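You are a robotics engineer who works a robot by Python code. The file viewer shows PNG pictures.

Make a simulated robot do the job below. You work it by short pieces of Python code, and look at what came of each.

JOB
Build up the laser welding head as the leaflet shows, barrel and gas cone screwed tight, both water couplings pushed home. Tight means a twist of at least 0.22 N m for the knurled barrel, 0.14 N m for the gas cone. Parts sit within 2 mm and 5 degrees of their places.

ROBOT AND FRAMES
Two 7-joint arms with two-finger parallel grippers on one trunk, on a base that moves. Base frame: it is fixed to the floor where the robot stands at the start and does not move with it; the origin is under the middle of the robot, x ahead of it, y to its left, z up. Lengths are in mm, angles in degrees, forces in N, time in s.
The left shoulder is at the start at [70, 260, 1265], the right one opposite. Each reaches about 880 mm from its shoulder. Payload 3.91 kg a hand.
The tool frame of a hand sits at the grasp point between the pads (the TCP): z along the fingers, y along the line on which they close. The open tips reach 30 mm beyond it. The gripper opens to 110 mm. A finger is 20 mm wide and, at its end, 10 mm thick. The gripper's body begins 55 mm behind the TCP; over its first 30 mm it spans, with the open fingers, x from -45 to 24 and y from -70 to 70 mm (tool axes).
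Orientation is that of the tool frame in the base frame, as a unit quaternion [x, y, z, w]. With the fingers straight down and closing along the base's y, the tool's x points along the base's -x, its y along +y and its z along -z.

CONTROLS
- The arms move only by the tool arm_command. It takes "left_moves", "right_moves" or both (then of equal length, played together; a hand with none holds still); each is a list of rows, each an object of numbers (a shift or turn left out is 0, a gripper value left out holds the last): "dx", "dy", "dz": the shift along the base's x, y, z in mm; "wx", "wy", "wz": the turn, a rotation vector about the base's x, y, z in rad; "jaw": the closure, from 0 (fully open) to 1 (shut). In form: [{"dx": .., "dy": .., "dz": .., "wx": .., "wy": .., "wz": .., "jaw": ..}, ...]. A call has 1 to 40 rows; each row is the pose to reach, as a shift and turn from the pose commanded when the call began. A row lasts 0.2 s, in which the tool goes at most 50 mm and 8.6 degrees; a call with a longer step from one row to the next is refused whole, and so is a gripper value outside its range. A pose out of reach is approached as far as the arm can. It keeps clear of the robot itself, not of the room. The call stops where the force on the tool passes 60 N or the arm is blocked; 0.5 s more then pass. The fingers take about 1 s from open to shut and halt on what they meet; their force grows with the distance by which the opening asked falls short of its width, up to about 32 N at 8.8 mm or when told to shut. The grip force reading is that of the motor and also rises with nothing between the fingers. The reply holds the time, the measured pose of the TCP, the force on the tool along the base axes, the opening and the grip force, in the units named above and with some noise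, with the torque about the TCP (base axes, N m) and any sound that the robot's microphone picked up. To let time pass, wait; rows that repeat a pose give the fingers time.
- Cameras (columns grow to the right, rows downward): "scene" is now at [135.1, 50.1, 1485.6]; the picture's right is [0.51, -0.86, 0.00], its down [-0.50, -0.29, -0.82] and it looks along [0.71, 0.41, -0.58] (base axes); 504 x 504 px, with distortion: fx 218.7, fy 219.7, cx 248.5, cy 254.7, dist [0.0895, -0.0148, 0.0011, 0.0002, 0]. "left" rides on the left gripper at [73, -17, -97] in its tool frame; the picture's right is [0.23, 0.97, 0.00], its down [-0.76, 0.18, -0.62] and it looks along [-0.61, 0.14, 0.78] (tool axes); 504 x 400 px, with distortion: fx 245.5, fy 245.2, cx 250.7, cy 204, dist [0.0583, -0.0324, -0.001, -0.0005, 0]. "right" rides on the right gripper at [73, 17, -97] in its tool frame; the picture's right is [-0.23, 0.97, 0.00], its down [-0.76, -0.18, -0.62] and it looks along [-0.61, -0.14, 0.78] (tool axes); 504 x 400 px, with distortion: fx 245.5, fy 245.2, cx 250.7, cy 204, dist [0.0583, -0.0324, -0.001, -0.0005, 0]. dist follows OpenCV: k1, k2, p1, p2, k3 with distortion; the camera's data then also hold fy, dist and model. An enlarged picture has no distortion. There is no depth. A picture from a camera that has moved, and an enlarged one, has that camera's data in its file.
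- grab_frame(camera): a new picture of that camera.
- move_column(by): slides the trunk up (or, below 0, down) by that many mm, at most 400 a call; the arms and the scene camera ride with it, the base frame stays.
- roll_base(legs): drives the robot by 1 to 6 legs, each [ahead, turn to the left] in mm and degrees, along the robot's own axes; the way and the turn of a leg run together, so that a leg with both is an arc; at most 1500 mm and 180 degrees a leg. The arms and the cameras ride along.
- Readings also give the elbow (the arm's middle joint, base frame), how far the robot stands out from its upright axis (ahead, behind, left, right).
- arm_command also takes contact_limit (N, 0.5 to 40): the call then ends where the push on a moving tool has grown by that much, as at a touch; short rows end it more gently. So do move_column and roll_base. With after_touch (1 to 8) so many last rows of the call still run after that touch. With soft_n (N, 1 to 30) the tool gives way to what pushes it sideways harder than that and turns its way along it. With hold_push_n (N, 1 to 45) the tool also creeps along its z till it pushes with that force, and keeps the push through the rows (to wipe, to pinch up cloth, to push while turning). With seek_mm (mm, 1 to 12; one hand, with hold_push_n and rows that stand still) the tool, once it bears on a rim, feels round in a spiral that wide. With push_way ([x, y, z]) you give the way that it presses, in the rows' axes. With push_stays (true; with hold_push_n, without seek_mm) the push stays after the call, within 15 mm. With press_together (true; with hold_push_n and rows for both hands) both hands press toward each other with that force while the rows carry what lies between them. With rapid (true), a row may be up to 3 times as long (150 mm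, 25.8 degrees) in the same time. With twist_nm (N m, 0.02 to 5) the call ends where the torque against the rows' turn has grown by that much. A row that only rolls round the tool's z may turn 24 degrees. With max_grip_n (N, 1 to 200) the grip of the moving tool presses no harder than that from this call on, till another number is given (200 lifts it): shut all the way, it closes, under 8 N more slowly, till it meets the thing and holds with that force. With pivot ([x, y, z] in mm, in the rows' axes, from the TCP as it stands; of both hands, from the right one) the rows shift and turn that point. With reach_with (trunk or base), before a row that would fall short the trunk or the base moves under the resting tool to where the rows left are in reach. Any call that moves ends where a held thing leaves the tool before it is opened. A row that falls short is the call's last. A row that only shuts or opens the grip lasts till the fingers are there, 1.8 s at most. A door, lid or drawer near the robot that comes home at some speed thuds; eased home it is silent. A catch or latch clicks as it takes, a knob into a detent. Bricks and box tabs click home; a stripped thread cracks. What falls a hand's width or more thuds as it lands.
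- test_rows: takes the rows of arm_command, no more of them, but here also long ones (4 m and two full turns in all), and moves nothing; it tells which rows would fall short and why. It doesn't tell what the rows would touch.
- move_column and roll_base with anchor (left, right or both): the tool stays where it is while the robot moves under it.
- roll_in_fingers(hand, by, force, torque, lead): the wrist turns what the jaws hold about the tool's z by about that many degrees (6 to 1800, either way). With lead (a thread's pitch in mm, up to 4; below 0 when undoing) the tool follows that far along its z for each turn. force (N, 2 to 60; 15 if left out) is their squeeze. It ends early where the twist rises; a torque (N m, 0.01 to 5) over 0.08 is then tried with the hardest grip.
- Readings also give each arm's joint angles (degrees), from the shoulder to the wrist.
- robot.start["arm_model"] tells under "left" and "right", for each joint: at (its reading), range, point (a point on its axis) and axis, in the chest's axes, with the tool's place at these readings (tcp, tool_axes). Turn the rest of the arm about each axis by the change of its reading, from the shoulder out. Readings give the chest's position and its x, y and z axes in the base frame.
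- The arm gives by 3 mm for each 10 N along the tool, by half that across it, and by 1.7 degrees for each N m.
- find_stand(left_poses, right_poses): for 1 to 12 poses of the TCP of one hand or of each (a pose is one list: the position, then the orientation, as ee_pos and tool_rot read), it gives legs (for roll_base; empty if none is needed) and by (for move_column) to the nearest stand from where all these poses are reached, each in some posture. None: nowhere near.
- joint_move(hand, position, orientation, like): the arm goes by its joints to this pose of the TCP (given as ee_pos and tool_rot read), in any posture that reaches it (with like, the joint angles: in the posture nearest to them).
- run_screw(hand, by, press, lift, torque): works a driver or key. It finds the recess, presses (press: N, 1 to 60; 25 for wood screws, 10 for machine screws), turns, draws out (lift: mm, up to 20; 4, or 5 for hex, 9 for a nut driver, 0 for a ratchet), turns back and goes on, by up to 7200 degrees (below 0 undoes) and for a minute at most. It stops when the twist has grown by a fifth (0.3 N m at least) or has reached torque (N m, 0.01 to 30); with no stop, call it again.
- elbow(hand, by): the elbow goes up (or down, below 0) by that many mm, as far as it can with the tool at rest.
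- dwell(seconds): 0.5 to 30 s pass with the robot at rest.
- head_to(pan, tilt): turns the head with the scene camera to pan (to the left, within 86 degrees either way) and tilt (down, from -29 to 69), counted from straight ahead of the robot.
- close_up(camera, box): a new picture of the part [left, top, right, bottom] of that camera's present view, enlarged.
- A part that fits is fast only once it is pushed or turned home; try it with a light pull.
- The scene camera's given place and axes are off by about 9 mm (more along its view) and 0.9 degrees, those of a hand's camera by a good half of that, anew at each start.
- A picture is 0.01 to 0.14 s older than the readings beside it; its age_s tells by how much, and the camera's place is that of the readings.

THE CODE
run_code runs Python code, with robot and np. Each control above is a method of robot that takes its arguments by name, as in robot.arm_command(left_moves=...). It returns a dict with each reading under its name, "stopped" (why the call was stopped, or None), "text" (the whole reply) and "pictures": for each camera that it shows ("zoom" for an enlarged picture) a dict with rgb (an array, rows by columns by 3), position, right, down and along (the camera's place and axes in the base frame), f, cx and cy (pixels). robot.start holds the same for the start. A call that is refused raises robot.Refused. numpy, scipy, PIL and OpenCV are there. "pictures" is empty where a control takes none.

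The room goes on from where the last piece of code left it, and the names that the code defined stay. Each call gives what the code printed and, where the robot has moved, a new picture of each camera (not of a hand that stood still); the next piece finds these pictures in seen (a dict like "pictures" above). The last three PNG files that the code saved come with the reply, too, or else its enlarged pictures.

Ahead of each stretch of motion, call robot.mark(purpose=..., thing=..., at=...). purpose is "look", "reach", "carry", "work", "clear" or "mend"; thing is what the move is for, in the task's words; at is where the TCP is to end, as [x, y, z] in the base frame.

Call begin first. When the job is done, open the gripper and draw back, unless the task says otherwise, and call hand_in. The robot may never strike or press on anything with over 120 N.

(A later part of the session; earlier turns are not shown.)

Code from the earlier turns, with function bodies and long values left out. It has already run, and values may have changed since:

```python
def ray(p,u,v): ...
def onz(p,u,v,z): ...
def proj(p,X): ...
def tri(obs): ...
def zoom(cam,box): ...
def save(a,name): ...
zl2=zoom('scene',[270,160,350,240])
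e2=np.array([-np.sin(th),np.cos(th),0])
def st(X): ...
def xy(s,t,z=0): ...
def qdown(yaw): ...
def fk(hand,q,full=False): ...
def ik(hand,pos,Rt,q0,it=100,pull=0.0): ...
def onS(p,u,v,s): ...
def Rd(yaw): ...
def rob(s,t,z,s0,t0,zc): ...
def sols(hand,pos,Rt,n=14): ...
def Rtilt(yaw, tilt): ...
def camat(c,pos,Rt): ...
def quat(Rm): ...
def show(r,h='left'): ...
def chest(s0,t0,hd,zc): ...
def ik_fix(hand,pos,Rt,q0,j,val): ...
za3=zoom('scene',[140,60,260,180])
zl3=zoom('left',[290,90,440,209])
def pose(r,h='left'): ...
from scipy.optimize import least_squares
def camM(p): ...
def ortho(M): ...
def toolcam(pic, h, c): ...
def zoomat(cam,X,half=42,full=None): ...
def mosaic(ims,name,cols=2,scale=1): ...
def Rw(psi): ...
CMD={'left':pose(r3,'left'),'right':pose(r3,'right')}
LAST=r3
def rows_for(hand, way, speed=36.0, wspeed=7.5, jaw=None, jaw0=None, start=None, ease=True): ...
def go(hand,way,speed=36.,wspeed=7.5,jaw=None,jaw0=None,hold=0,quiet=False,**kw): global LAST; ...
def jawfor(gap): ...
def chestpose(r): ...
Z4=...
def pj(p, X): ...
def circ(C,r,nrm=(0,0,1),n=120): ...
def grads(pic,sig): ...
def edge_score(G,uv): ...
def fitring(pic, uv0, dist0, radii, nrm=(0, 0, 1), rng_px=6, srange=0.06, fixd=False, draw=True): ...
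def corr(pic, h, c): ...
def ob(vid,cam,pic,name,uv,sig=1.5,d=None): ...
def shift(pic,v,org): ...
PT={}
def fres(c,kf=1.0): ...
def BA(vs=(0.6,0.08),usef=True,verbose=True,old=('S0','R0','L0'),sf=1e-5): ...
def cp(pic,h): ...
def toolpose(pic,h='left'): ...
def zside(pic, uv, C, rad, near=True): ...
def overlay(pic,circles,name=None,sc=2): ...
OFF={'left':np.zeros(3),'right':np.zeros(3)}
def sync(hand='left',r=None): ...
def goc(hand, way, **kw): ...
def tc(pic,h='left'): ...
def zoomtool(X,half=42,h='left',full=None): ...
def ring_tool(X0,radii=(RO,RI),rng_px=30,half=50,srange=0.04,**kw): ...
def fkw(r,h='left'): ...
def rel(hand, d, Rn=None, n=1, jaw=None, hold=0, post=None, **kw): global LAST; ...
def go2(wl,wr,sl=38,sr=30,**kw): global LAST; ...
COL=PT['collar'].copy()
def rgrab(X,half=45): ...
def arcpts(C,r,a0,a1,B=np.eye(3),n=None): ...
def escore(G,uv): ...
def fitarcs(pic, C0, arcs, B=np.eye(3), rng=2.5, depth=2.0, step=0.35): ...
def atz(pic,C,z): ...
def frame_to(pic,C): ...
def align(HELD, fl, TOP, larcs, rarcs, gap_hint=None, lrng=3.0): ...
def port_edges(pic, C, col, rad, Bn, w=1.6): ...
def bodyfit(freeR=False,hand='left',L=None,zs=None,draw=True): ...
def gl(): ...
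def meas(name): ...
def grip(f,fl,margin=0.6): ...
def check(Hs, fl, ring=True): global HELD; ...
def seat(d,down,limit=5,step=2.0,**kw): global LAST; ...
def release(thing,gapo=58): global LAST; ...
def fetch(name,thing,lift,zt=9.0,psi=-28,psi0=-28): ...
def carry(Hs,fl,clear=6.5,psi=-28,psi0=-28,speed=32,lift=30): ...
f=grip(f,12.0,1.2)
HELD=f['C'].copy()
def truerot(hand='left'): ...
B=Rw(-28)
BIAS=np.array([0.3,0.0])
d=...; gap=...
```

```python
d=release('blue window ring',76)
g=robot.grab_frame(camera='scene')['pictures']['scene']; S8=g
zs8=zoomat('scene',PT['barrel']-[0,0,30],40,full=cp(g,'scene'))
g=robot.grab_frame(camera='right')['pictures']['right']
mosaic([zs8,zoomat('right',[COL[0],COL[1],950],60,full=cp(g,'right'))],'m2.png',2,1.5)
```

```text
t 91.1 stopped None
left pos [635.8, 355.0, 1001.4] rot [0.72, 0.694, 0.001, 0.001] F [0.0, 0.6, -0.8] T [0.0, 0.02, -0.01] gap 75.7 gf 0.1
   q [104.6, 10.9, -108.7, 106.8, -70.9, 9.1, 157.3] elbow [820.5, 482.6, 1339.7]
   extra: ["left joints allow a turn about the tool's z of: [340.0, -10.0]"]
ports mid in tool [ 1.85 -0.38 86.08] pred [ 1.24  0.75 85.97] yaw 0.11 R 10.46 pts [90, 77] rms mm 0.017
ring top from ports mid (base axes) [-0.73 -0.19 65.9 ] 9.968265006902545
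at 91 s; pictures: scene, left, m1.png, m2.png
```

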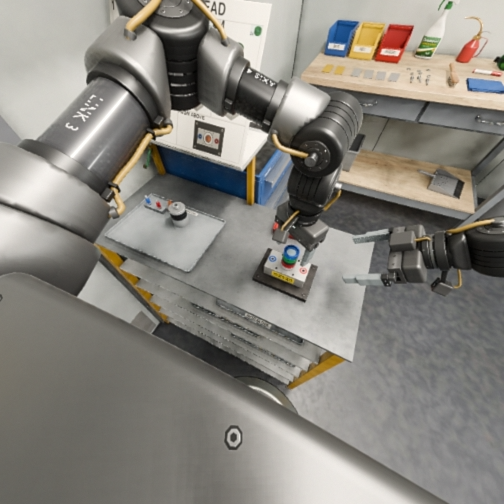

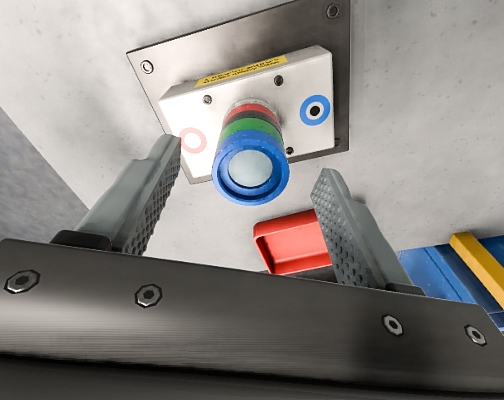

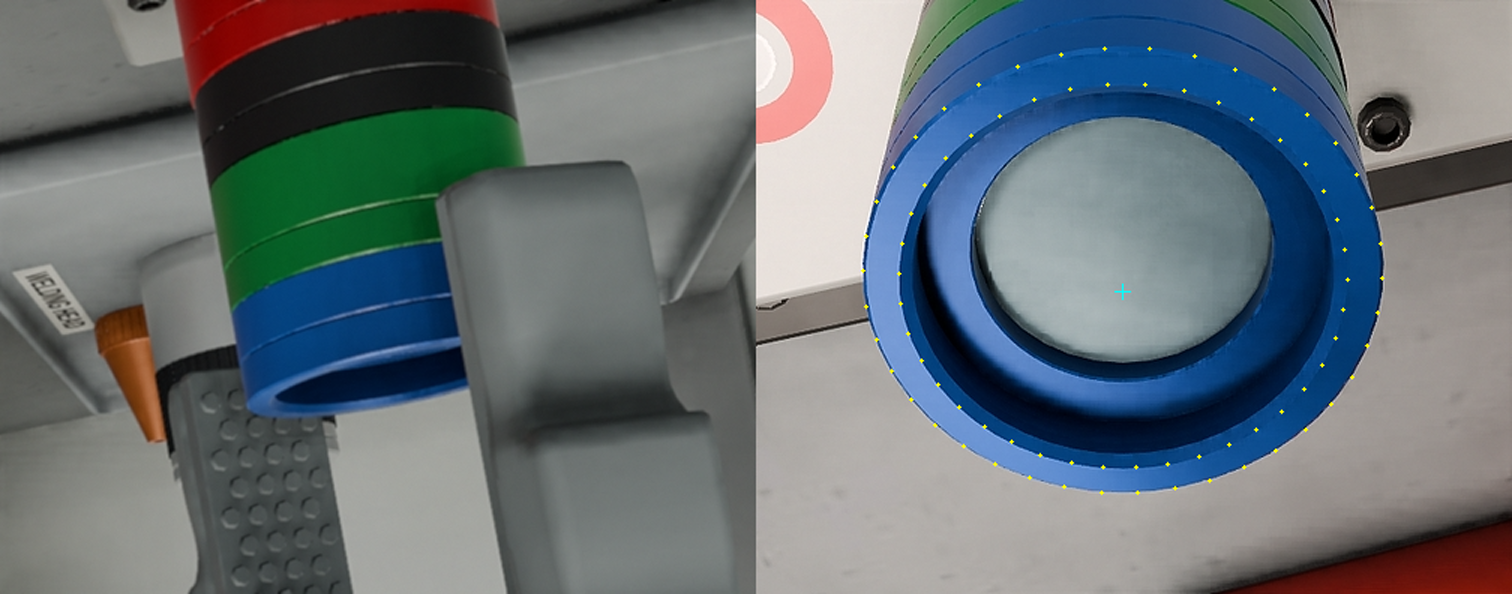

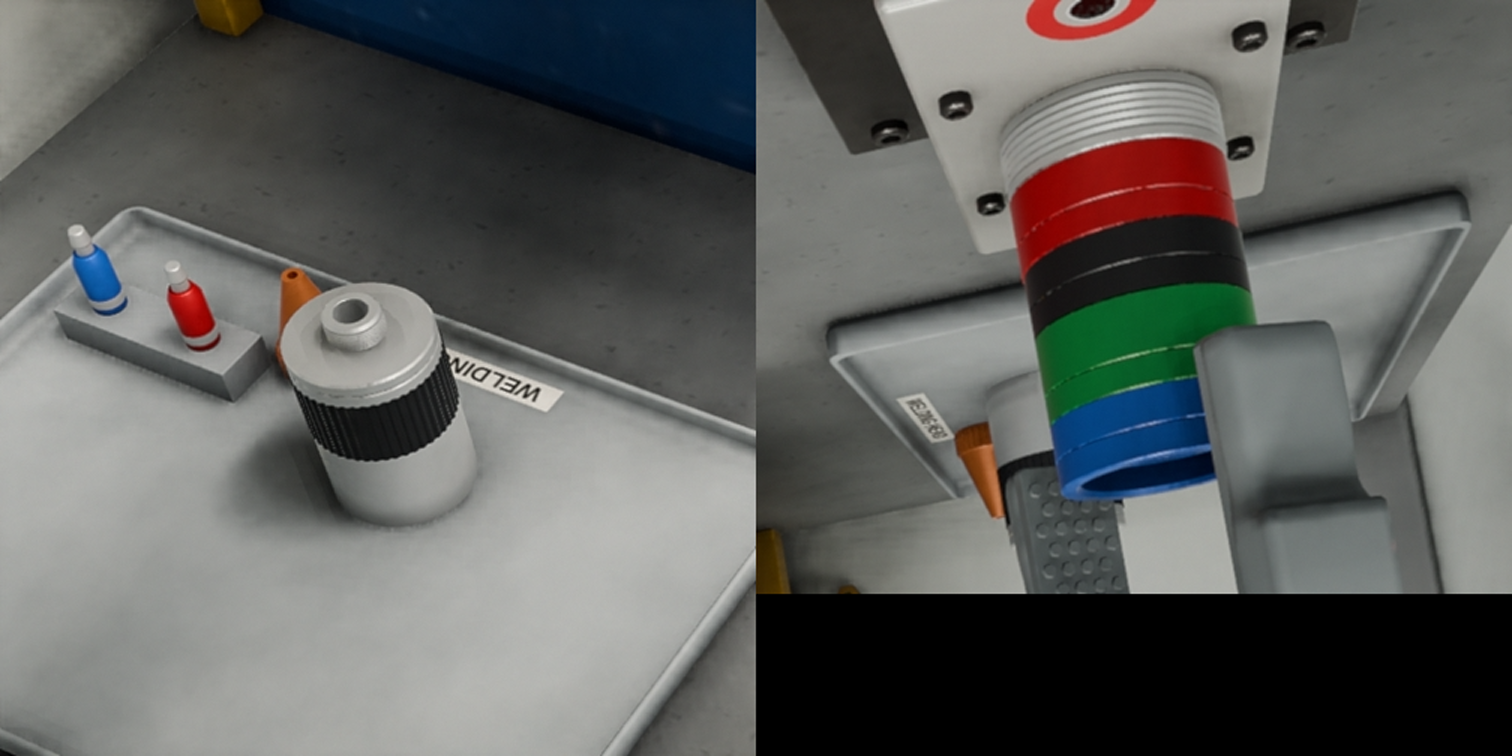

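```python
zc1=zoom('scene',[215,150,275,210]); zc2=zoom('scene',[95,105,155,165])
c0=cp(zl2,'scene')
X,e=tri([(c0,98,425),(cp(za3,'scene'),430,462)]); print('near corner',st(X),e)
for uv in [(96,418),(76,182),(88,300)]: print(uv,st(onz(c0,*uv,X[2]+3)))
Xb=PT['barrel']; pb=cp(zs8,'scene')
cs=[(Xb,9),(Xb-[0,0,10],25),(Xb-[0,0,18],27.3),(Xb-[0,0,45],27.3),(Xb-[0,0,80],26.3)]
im1=overlay(pb,cs)[250:800,250:800]; im2=overlay(cp(Z4['barrel'],'left'),cs); im3=overlay(cp(zl3,'left'),cs+[(PT['cone'],3),(PT['cone']-[0,0,43],14)])[100:550,100:650]
mosaic([im1,im3],'m1.png'); save(im2,'m2.png')
mosaic([zc1,zc2],'m3.png')
```

```text
near corner [ 928.97  -85.19 1066.74] [0.3173615321718615, 0.3173615321716681]
(96, 418) [ 931.7   -83.65 1069.74]
(76, 182) [1362.12  -89.18 1069.74]
(88, 300) [1110.85  -87.39 1069.74]
at 91 s; pictures: m1.png, m2.png, m3.png
```

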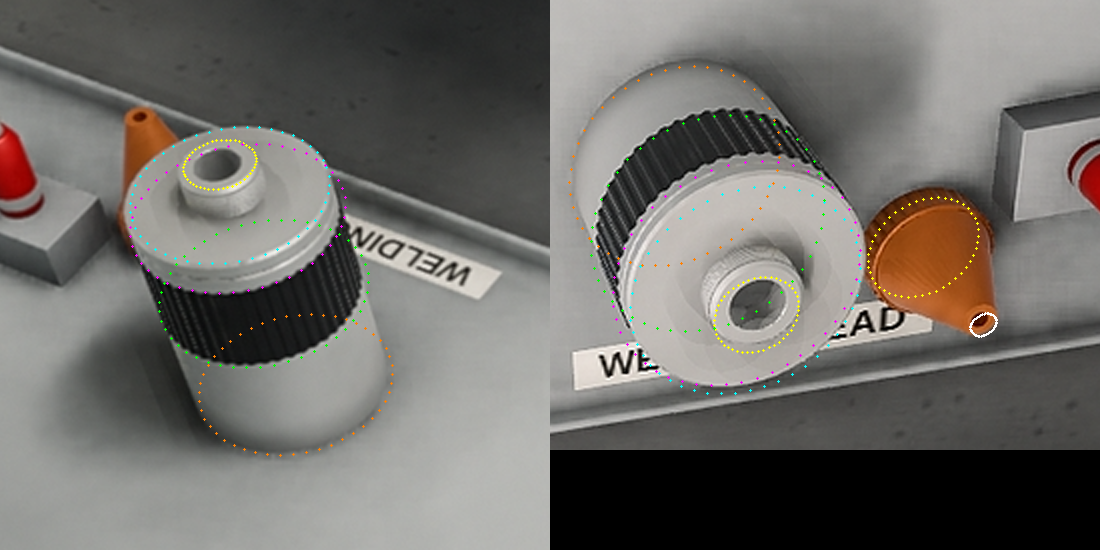

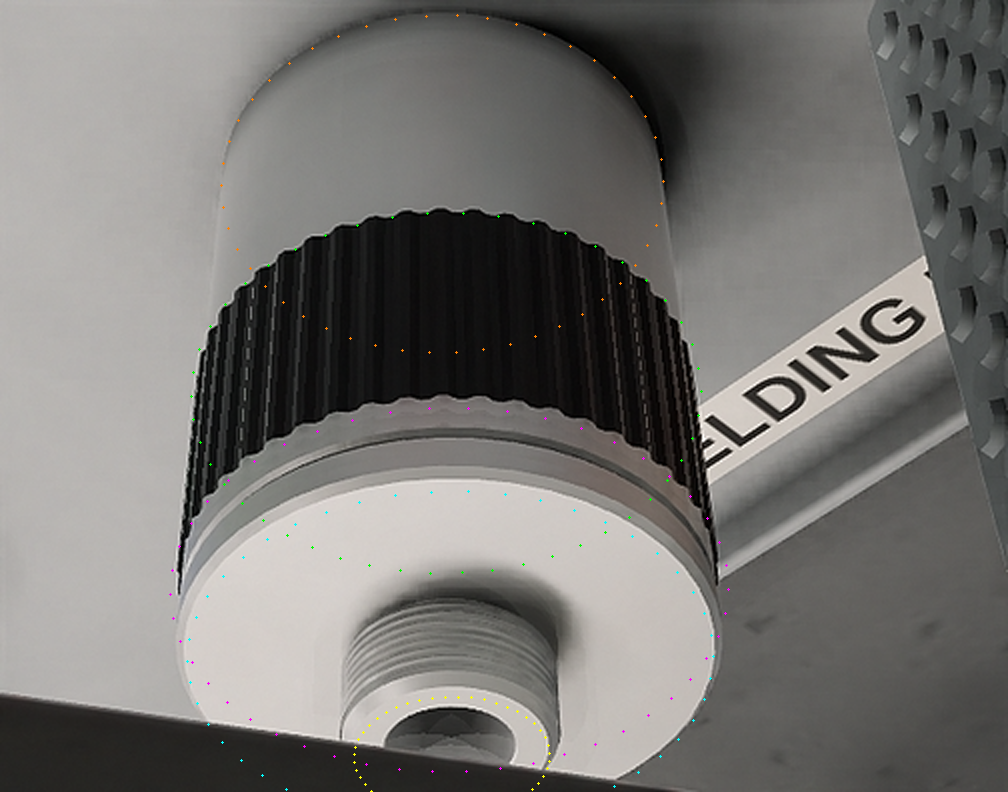

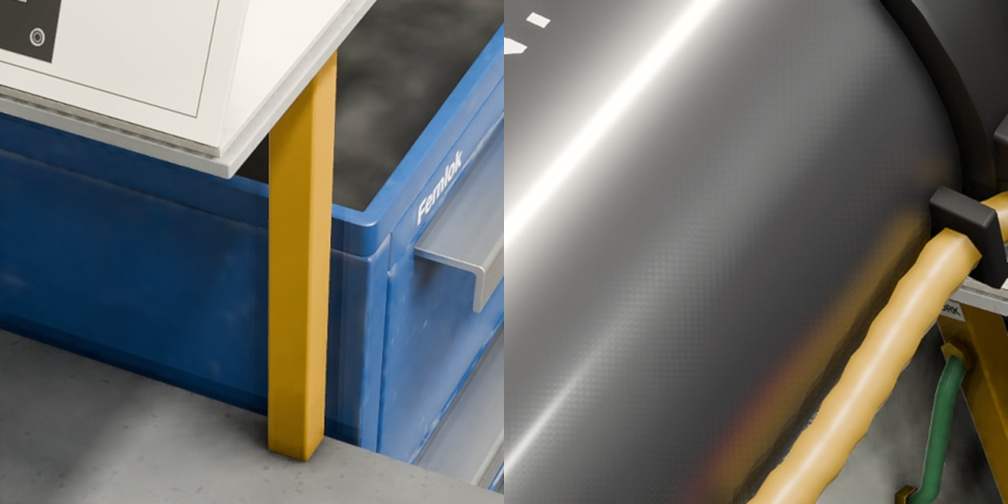

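```python
truerot(); OFF['left']=np.zeros(3)
p0=CMD['left'][0].copy(); Xb=PT['barrel']; tgt=np.array([Xb[0],Xb[1],932.]); u=Xb-p0; u[2]=0; u/=np.linalg.norm(u)
robot.mark(purpose='reach',thing='knurled barrel',at=[float(v) for v in tgt])
r=goc('left',[(p0+[0,0,26],Rw(-28)),(p0+u*30+[0,0,38],Rw(-28)),(tgt-u*35+[0,0,72],Rw(-15)),(tgt+[0,0,52],Rw(-15)),(tgt+[0,0,25],Rw(-15)),(tgt,Rw(-15))],speed=34,hold=2)
L9=gl(); p,B=toolpose(L9); X0=B.T@(np.array([Xb[0],Xb[1],930.3])-p); print(X0)
zb1=zoomtool(X0+[6,0,4],80,full=L9); zb2=zoomtool(X0+[20,0,55],60,full=L9)
mosaic([overlay(tc(zb1),[(X0,25),(X0-[0,0,10.3],9)]),overlay(tc(zb2),[(X0+[0,0,68.3],26.4)])],'m1.png',2,0.8)
```

```text
t 95.1 stopped None
left pos [1015.5, 487.9, 934.2] rot [0.639, 0.769, 0.0, 0.0] F [0.4, 0.5, 0.2] T [0.01, 0.03, 0.0] gap 75.7 gf 0.1
   q [104.0, 53.7, -126.8, 88.7, -64.8, 8.8, 109.2] elbow [991.9, 701.7, 1294.5]
   extra: ["left joints allow a turn about the tool's z of: [280.0, -60.0]"]
   err [1.85 1.83 2.2 ] [ 0.    0.   -0.15] elbow st [1196.64  210.5  1294.5 ]
   cam-TCP [1015.83  487.44  935.89] miss [2.18 1.37 3.89] tilt [-0.07 -0.01 -0.12]
[-0.94 -2.39  5.59]
at 95 s; pictures: scene, left, m1.png
```

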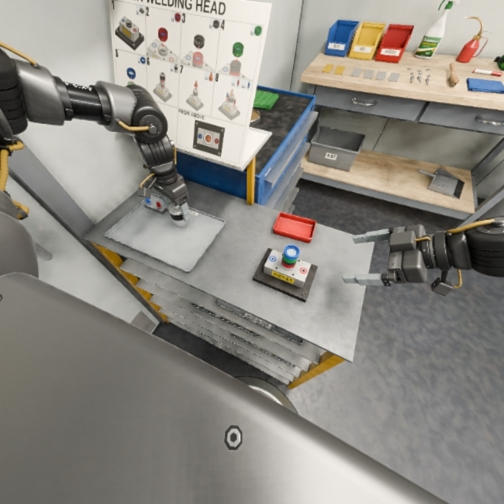

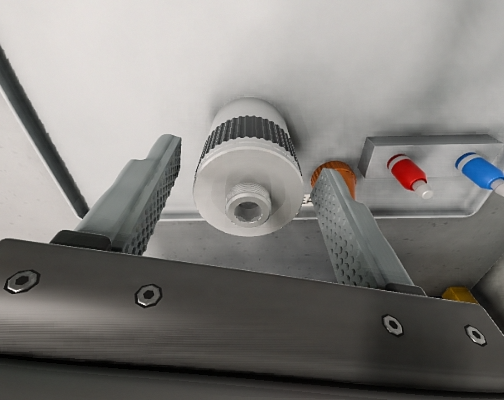

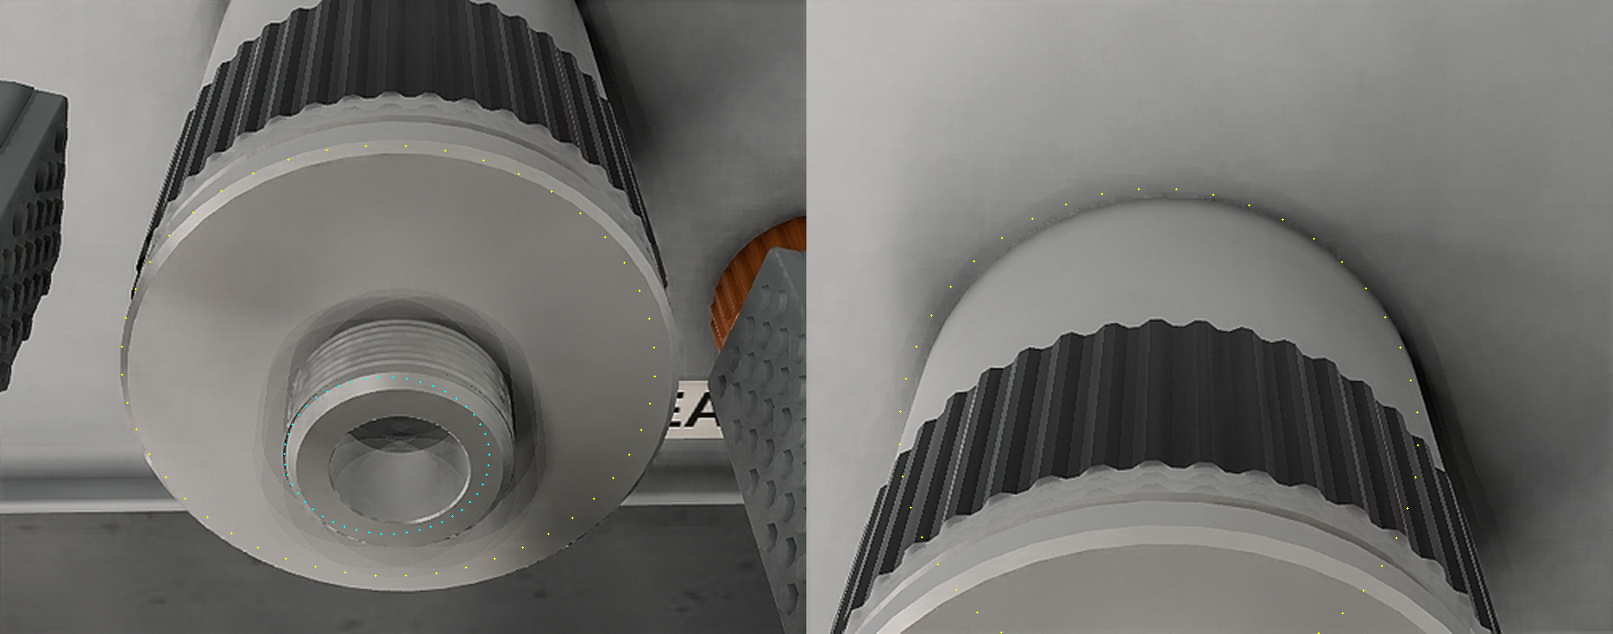

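```python
def freecircle(pic,C,rad,a0=0,a1=360,w=0.7,B=np.eye(3),iters=3):
    # refine a circle in the plane of C; returns centre, radius, rms, edge pixels
    G=grads(pic,0.9); C=np.array(C,float)
    for it in range(iters):
        ds=np.linspace(-w,w,29); S=np.array([escore(G,pj(pic,arcpts(C,rad+d,a0,a1,B,100))) for d in ds])
        k=S.argmax(0); ok=(k>0)&(k<len(ds)-1)&(S.max(0)>1.3); t=np.radians(np.linspace(a0,a1,100))[ok]; rr=rad+ds[k[ok]]
        P=np.stack([rr*np.cos(t),rr*np.sin(t)],1)
        s=least_squares(lambda x:(np.linalg.norm(P-x[:2],axis=1)-x[2])/0.06,[0,0,rad],loss='cauchy'); C=C+B@np.r_[s.x[:2],0]; rad=s.x[2]; w=max(0.3,w*0.6)
    return C,rad,float(np.median(np.abs(s.fun))*0.06),int(ok.sum())
t1=tc(zb1); t2=tc(zb2)
def c3pts(t,z,uvs):
    P=np.array([onz(t,u,v,z) for u,v in uvs]); s=least_squares(lambda x:np.linalg.norm(P[:,:2]-x[:2],axis=1)-x[2],[0,0,10]); return np.r_[s.x[:2],z],s.x[2]
k=1/1.6
Cf,rf=c3pts(t1,5.0,np.array([(128,365),(400,153),(669,370),(400,590)])*k); a=freecircle(t1,Cf,rf,-110,110); print('face',a)
Cs,rs=c3pts(t1,-5.0,np.array([(329,468),(400,417),(470,470),(402,522)])*k); b=freecircle(t1,Cs,rs); print('bore',b)
Cs,rs=c3pts(t1,-5.0,np.array([(295,465),(400,389),(503,465)])*k); b=freecircle(t1,Cs,rs,-100,100); print('spigot flat',b)
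Cb,rb=c3pts(t2,73.5,(np.array([(935,338),(1010,245),(1165,197),(1310,243),(1398,338)])-[806.4,0])*k); c=freecircle(t2,Cb,rb,-70,65); print('bottom',c)
# side silhouettes
for t,uvs in ((t1,np.array([(121,350),(677,345)])*k),(t2,(np.array([(905,430),(1428,420)])-[806.4,0])*k)):
    az=[np.arctan2(ray(t,*uv)[1][1],-ray(t,*uv)[1][0]) for uv in uvs]; print('az',np.degrees(np.mean(az)),'R/d',np.sin(abs(az[1]-az[0])/2),'cam',t['position'])
for C in (a[0],b[0],c[0]): print(np.degrees(np.arctan2(C[1]-t1['position'][1],t1['position'][0]-C[0])),np.linalg.norm((C-t1['position'])[:2]))
```

```text
face (array([-1.7, -1.1,  5. ]), np.float64(25.570245223926893), 0.023876920643328248, 95)
bore (array([-1.9 , -1.03, -5.  ]), np.float64(6.287843927981002), 0.037614335816908095, 95)
spigot flat (array([-1.85, -1.04, -5.  ]), np.float64(9.14896169566869), 0.02170017231762067, 100)
bottom (array([-1.6 , -1.18, 73.5 ]), np.float64(26.34741787114236), 0.04105484448395558, 99)
az 12.347736102540734 R/d 0.3664160633629451 cam [ 67.53 -16.13 -87.48]
az 12.253473129837895 R/d 0.3703943722008551 cam [ 67.53 -16.13 -87.48]
12.249522206334776 70.84616131495288
12.270795300940248 71.01056348801477
12.203544302312494 70.73779632526575
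at 95 s; pictures: none, as the robot has not moved
```

```python
B=CMD['left'][1]
r=rel('left',B@np.array([-1.0,-0.9,3.0]),post=[1.0])
def barrel_tool(zface,c0=(0,0.15),bottom=True):
    L=gl(); X0=np.array([c0[0],c0[1],zface]); z1=zoomtool(X0+[6,0,4],80,full=L); t1=tc(z1)
    f=fitarcs(t1,X0,[(0,25.4,-100,100),(-10,9.1,-100,100),(-10,6.25,0,360)],rng=3,depth=2)
    C=f['C']; a=freecircle(t1,C,25.4,-75,75,w=0.35); b=freecircle(t1,C-[0,0,10],6.25,w=0.35)
    o=t1['position']; az=lambda C:np.arctan2(C[1]-o[1],o[0]-C[0])
    out=[a,b]; ims=[f['im']]
    if bottom:
        z2=zoomtool(C+[20,0,55],60,full=L); t2=tc(z2); c=freecircle(t2,C+[0,0,68],26.2,-70,65,w=1.0); out.append(c); ims.append(overlay(t2,[(c[0],c[1])],sc=1))
    print('fit',C,'circles',[(x[0].round(2),round(x[1],2),round(x[2],3)) for x in out])
    print('x from the azimuth',[round(o[0]-(0.155-o[1])/np.tan(az(x[0])),2) for x in out])
    mosaic(ims,'m1.png',2,1.5); return out
out=barrel_tool(1.5)
```

```text
t 96.5 stopped None
left pos [1014.0, 485.3, 930.5] rot [0.639, 0.769, -0.001, -0.001] F [0.2, 0.0, 1.0] T [0.04, -0.04, 0.02] gap 51.2 gf 32.3
   q [103.3, 53.4, -126.6, 88.4, -64.5, 8.7, 109.3] elbow [990.1, 699.1, 1291.7]
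   extra: ["left joints allow a turn about the tool's z of: [280.0, -60.0]"]
   cam-TCP [1014.09  486.2   931.16] moved [-1.74 -1.24 -4.73] asked [-0.7  -1.15 -3.  ] tilt [ 0.09  0.05 -0.15]
fit [0.93 0.27 0.22] circles [(array([1.07, 0.26, 0.22]), np.float64(25.32), 0.022), (array([ 0.97,  0.39, -9.78]), np.float64(6.16), 0.064), (array([ 1.15,  0.3 , 68.22]), np.float64(26.02), 0.046)]
x from the azimuth [np.float64(1.49), np.float64(1.94), np.float64(1.76)]
at 97 s; pictures: scene, left, m1.png
```

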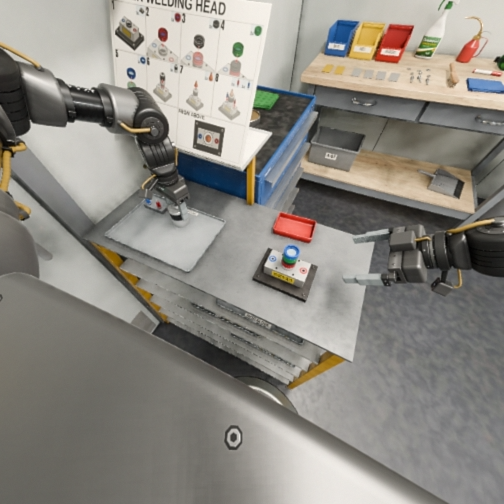

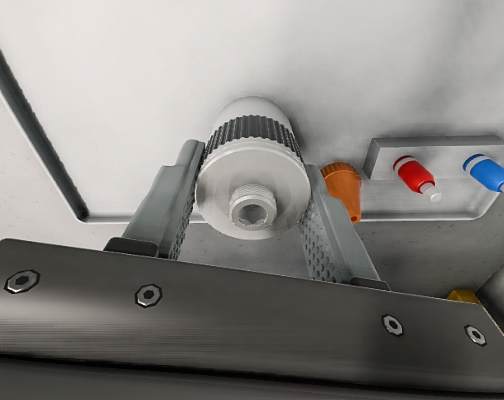

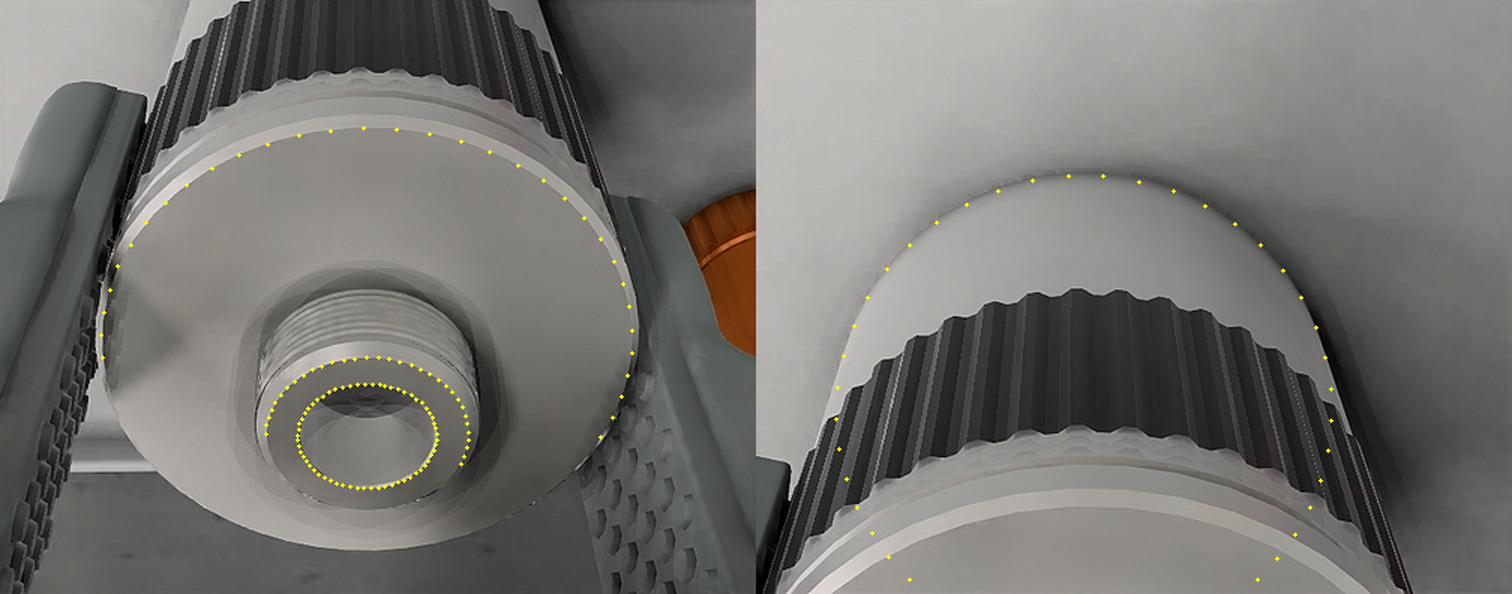

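```python
BX=np.array([1.2,0.22,68.0])
truerot(); Rg=Rw(-28); OFF['left']=np.array([-0.5,-1.0,-0.5])
top=np.array([COL[0],COL[1],916.7+66]); tgt=top+[0,0,8.5]-Rg@BX
p0=CMD['left'][0]-OFF['left']; u=tgt-p0; u[2]=0; u/=np.linalg.norm(u)
robot.mark(purpose='carry',thing='knurled barrel',at=[float(COL[0]),float(COL[1]),996.])
r=goc('left',[(p0+[0,0,28],Rw(-15)),(p0+u*35+e2*10+[0,0,55],Rw(-16)),(tgt-u*110+[0,0,6],Rg),(tgt-u*12+[0,0,7],Rg),(tgt,Rg)],speed=30,hold=2)
out=barrel_tool(0.2,(1.1,0.25))
def checkb():
    bf=bodyfit(); h=(bf['M']-BX)[2]; Tc=bf['M']+bf['up']*h; d=(Tc-BX)[:2]
    print('mouth above the ports',round(h,2),'move (tool)',d,'up in tool',bf['up']*100)
    zr_=rgrab(np.array([COL[0],COL[1],916.7+h-5]),55); mosaic([zr_,bf['ims'][1]],'m2.png',2,1.5)
    return d,h
d,h=checkb()
```

```text
t 100.6 stopped None
left pos [634.5, 354.8, 1058.0] rot [0.718, 0.696, 0.0, -0.001] F [0.8, 0.1, 0.1] T [0.0, -0.01, -0.05] gap 51.2 gf 31.8
   q [112.5, 11.2, -108.3, 108.2, -70.1, 16.8, 158.9] elbow [815.7, 498.6, 1390.6]
   extra: ["left joints allow a turn about the tool's z of: [340.0, -10.0]"]
   err [-0.34  1.05 -0.7 ] [0.08 0.08 0.52] elbow st [ 950.54  102.18 1390.6 ]
   cam-TCP [ 634.27  356.16 1059.12] miss [-1.07  1.41 -0.08] tilt [-0.12  0.12  0.32]
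fit [0.87 0.29 0.24] circles [(array([0.96, 0.26, 0.24]), np.float64(25.37), 0.042), (array([ 1.09,  0.21, -9.76]), np.float64(6.02), 0.022), (array([ 1.6 ,  0.15, 68.24]), np.float64(25.85), 0.025)]
x from the azimuth [np.float64(1.4), np.float64(1.29), np.float64(1.58)]
ports mid in tool [  0.16   1.74 142.69] pred [  0.31   1.92 142.46] yaw 0.09 R 10.46 pts [90, 73] rms mm 0.017
mouth above the ports 74.69 move (tool) [-1.19  1.38] up in tool [  -0.21   -0.19 -100.  ]
at 101 s; pictures: scene, left, m1.png, m2.png
```

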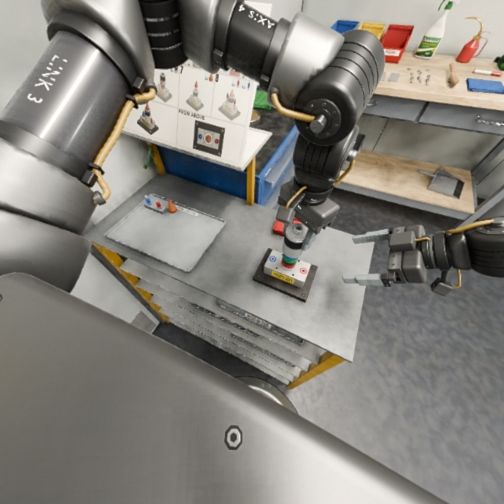

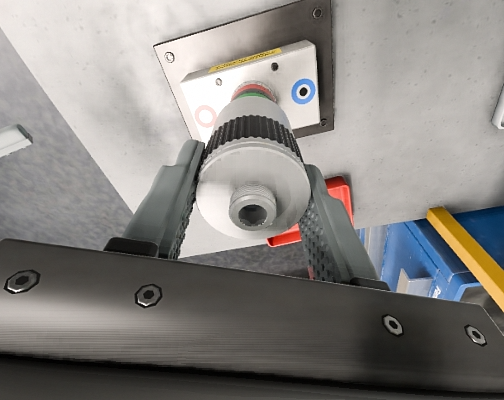

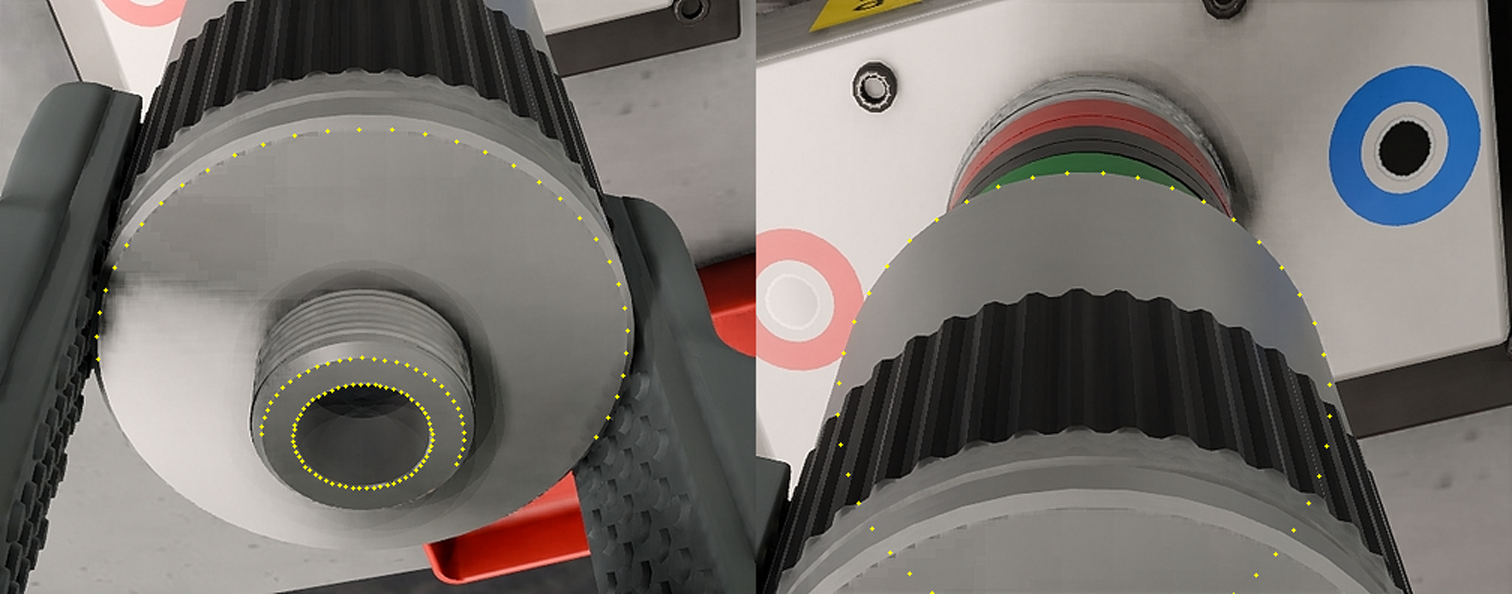

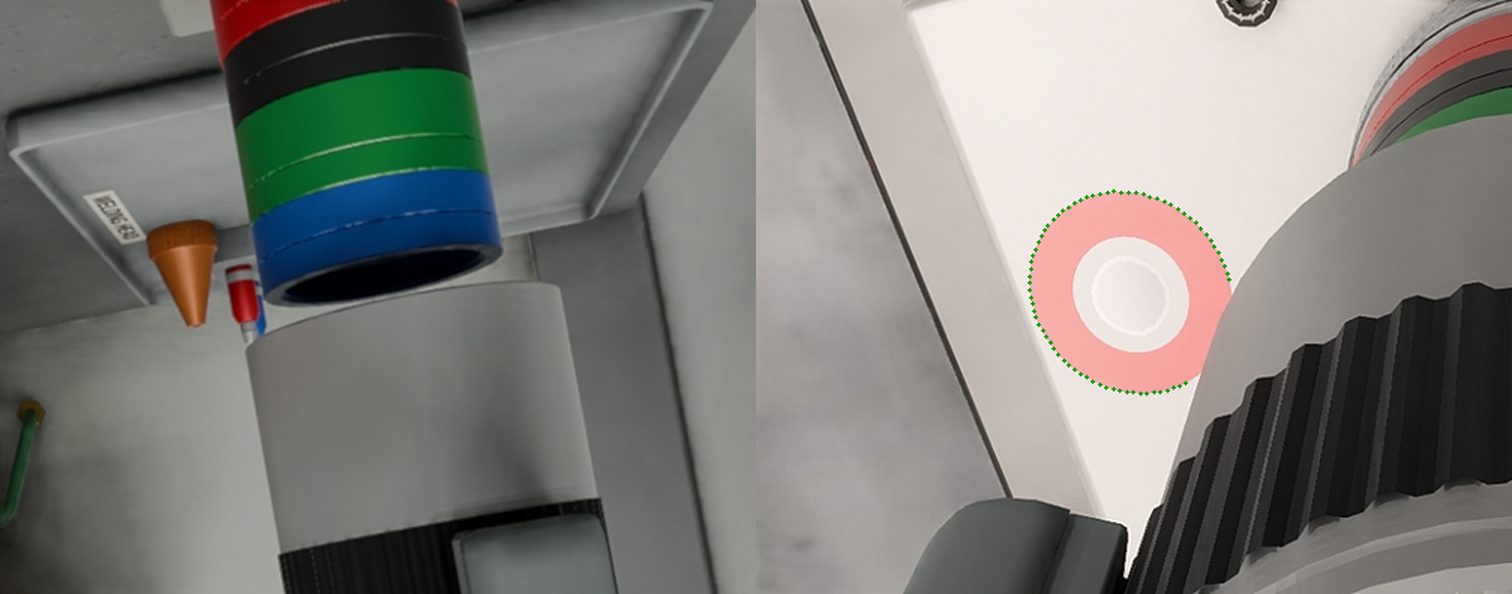

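```python
BX=np.array([1.5,0.18,68.0]); truerot(); B=Rw(-28)
r=rel('left',B@np.array([-1.4,0.8,h-68.3]),Rn=B,n=2)
d,h=checkb()
def side_off(Htop=66,hb=None,rb=26.0):
    # lateral offset of the held barrel from the stack in the right picture
    top=np.array([COL[0],COL[1],916.7+Htop]); z=rgrab(top+[0,0,0],60); pr_=cp(z,'right'); Br=frame_to(pr_,top); G=grads(z,1.0)
    def lat(z0,z1,rad):
        best=[]
        for y in np.arange(-5,5,0.05):
            C=top+Br[:,1]*y; D=np.linalg.norm((pr_['position']-C)[:2]); a=np.arccos(rad/D); s=0
            for sg in (1,-1):
                P=C+rad*(np.cos(a)*Br[:,0]+sg*np.sin(a)*Br[:,1]); P=np.array([[P[0],P[1],916.7+zz] for zz in np.linspace(z0,z1,40)]); s+=escore(G,pj(pr_,P)).mean()
            best.append((s,y))
        return max(best)
    a=lat(40,min(62,hb-6),20); b=lat(hb+4,hb+22,rb); print('right view: stack',a,'barrel',b,'barrel-stack',b[1]-a[1],'along tool',(CMD['left'][1].T@Br[:,1])[:2])
side_off(66,h)
```

```text
t 101.3 stopped None
left pos [636.0, 353.9, 1052.2] rot [0.722, 0.692, 0.0, -0.001] F [0.7, 0.2, -1.8] T [0.0, -0.02, 0.01] gap 51.2 gf 32.4
   q [111.8, 11.1, -108.7, 107.8, -69.8, 16.1, 157.9] elbow [815.7, 491.8, 1383.4]
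   extra: ["left joints allow a turn about the tool's z of: [340.0, -10.0]"]
   cam-TCP [ 636.87  354.21 1051.76] moved [ 2.6  -1.95 -7.36] asked [ 0.74 -1.43 -6.39] tilt [ 0.09  0.08 -0.11]
ports mid in tool [  1.98   0.46 136.27] pred [  1.66  -0.83 135.11] yaw 0.19 R 10.46 pts [90, 78] rms mm 0.016
mouth above the ports 68.27 move (tool) [0.58 0.18] up in tool [   0.16   -0.15 -100.  ]
right view: stack (np.float64(8.915688217189938), np.float64(-0.6000000000000156)) barrel (np.float64(8.200505284836819), np.float64(0.09999999999998188)) barrel-stack 0.6999999999999975 along tool [-0.88  0.48]
at 101 s; pictures: scene, left, m2.png
```

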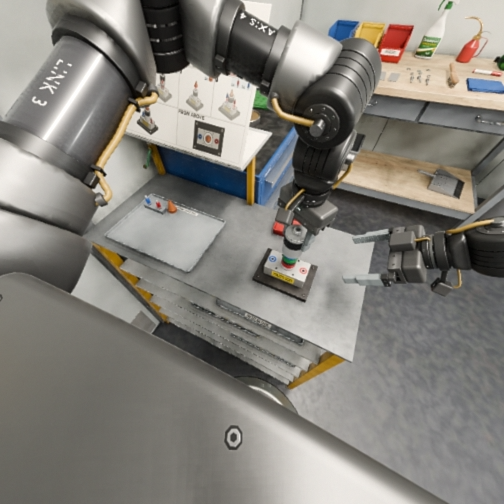

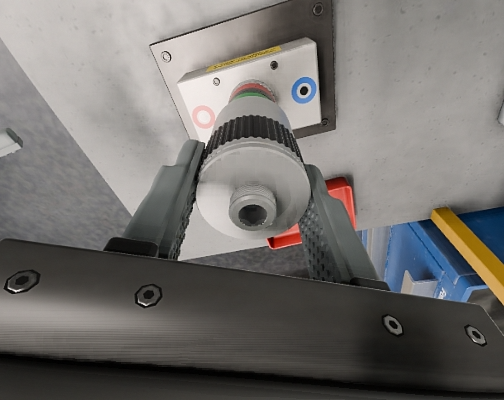

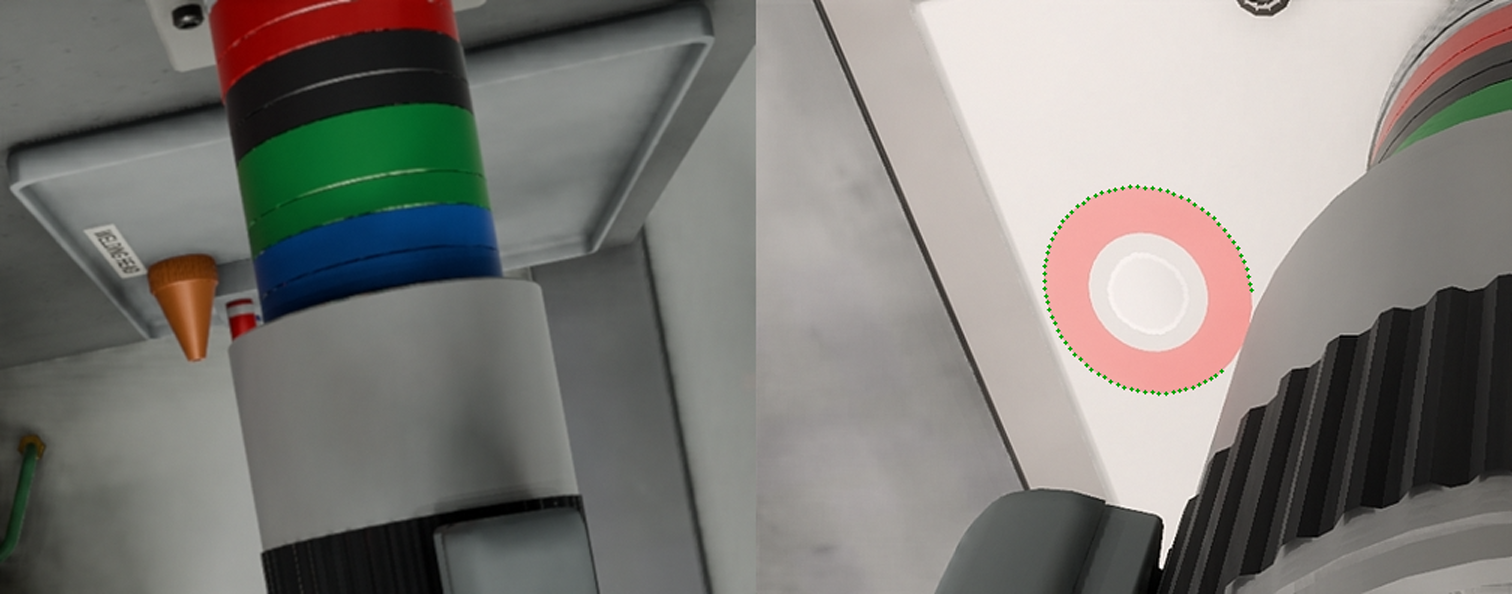

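```python
r=seat(np.array([0.4,-0.1]),h-17,limit=5,step=4.0)
d,h=checkb()
```

```text
t 104.3 stopped None
left pos [635.9, 355.0, 999.6] rot [0.722, 0.692, 0.001, -0.001] F [0.3, -0.3, -1.6] T [0.01, -0.01, -0.05] gap 51.2 gf 32.0
   q [106.5, 10.1, -112.2, 107.2, -67.0, 10.1, 157.8] elbow [817.9, 481.9, 1352.4]
   extra: ["left joints allow a turn about the tool's z of: [340.0, -10.0]"]
ports mid in tool [ 1.34  1.02 85.76] pred [ 0.8   2.05 83.97] yaw 0.13 R 10.45 pts [90, 47] rms mm 0.089
mouth above the ports 17.76 move (tool) [-0.13  0.81] up in tool [   0.19   -0.19 -100.  ]
at 104 s; pictures: scene, left, m2.png
```

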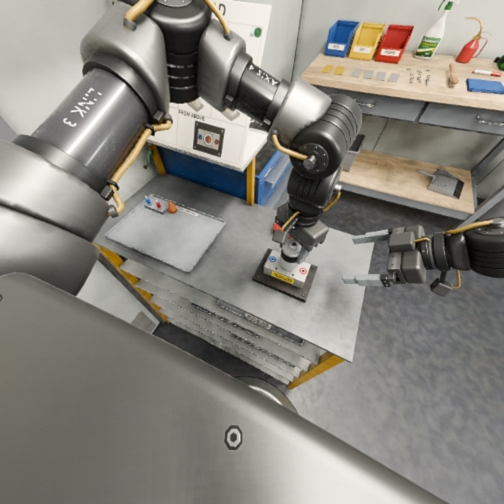

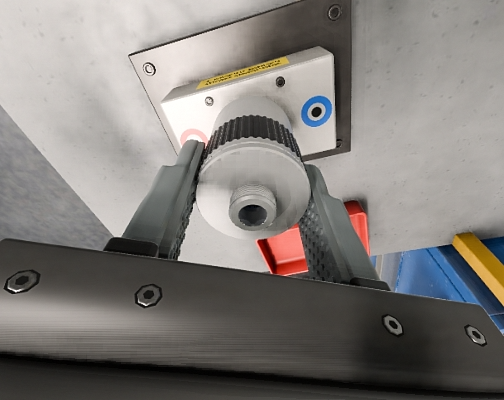

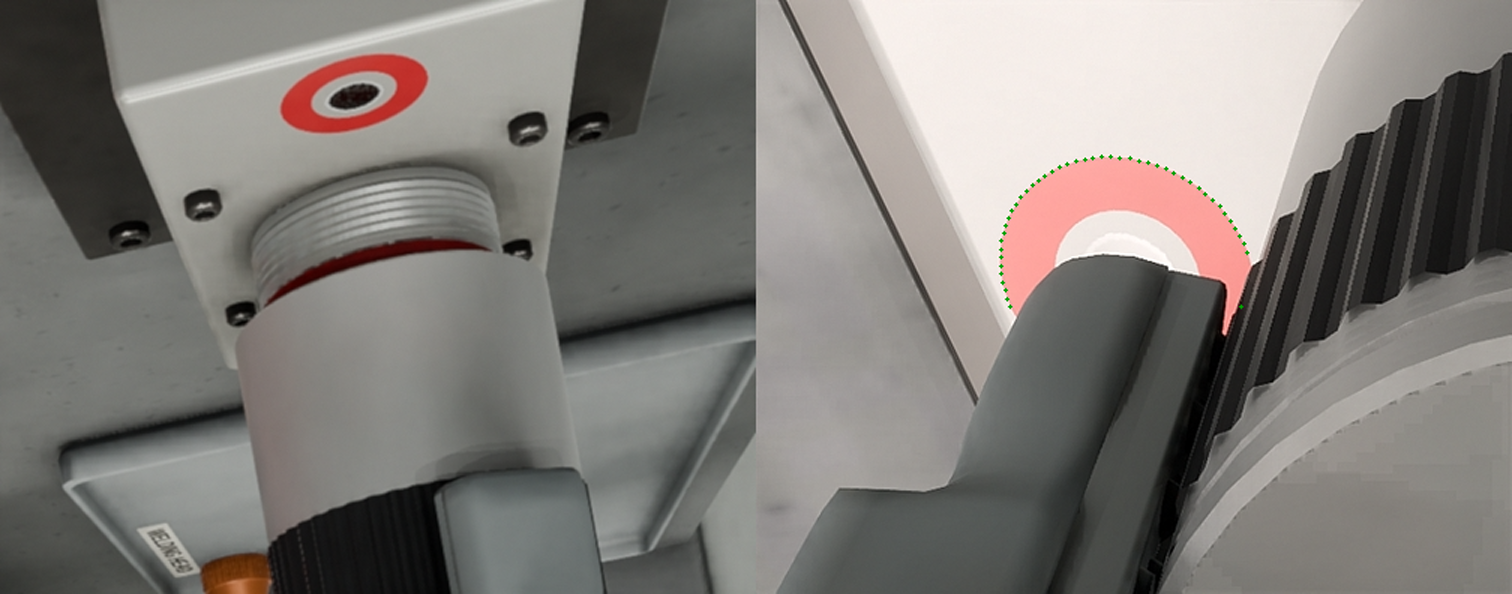

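```python
r=seat(np.array([0.0,0.55]),h-0.5,limit=6,step=2.5)
d,h=checkb()
```

```text
t 106.0 stopped stopped in row 6 (left hand): the force on the tool changed by as much as was asked; the commanded pose now lies on the row's line, as far along as the tool got
left pos [636.0, 353.6, 990.9] rot [0.722, 0.692, 0.001, -0.001] F [-1.9, 2.3, -2.0] T [0.01, 0.21, 0.0] gap 51.2 gf 32.1
   q [105.3, 10.0, -112.7, 106.6, -66.8, 9.0, 157.3] elbow [816.4, 478.1, 1342.8]
   extra: ["left joints allow a turn about the tool's z of: [340.0, -10.0]", "stopped in row 6 (left hand): the force on the tool changed by as much as was asked; the commanded pose now lies on the row's line, as far along as the tool got"]
ports mid in tool [ 1.24  0.23 75.64] pred [ 1.74  0.36 74.52] yaw 0.24 R 10.48 pts [90, 42] rms mm 0.016
mouth above the ports 7.64 move (tool) [-0.24  0.05] up in tool [   0.19    0.09 -100.  ]
at 106 s; pictures: scene, left, m2.png
```

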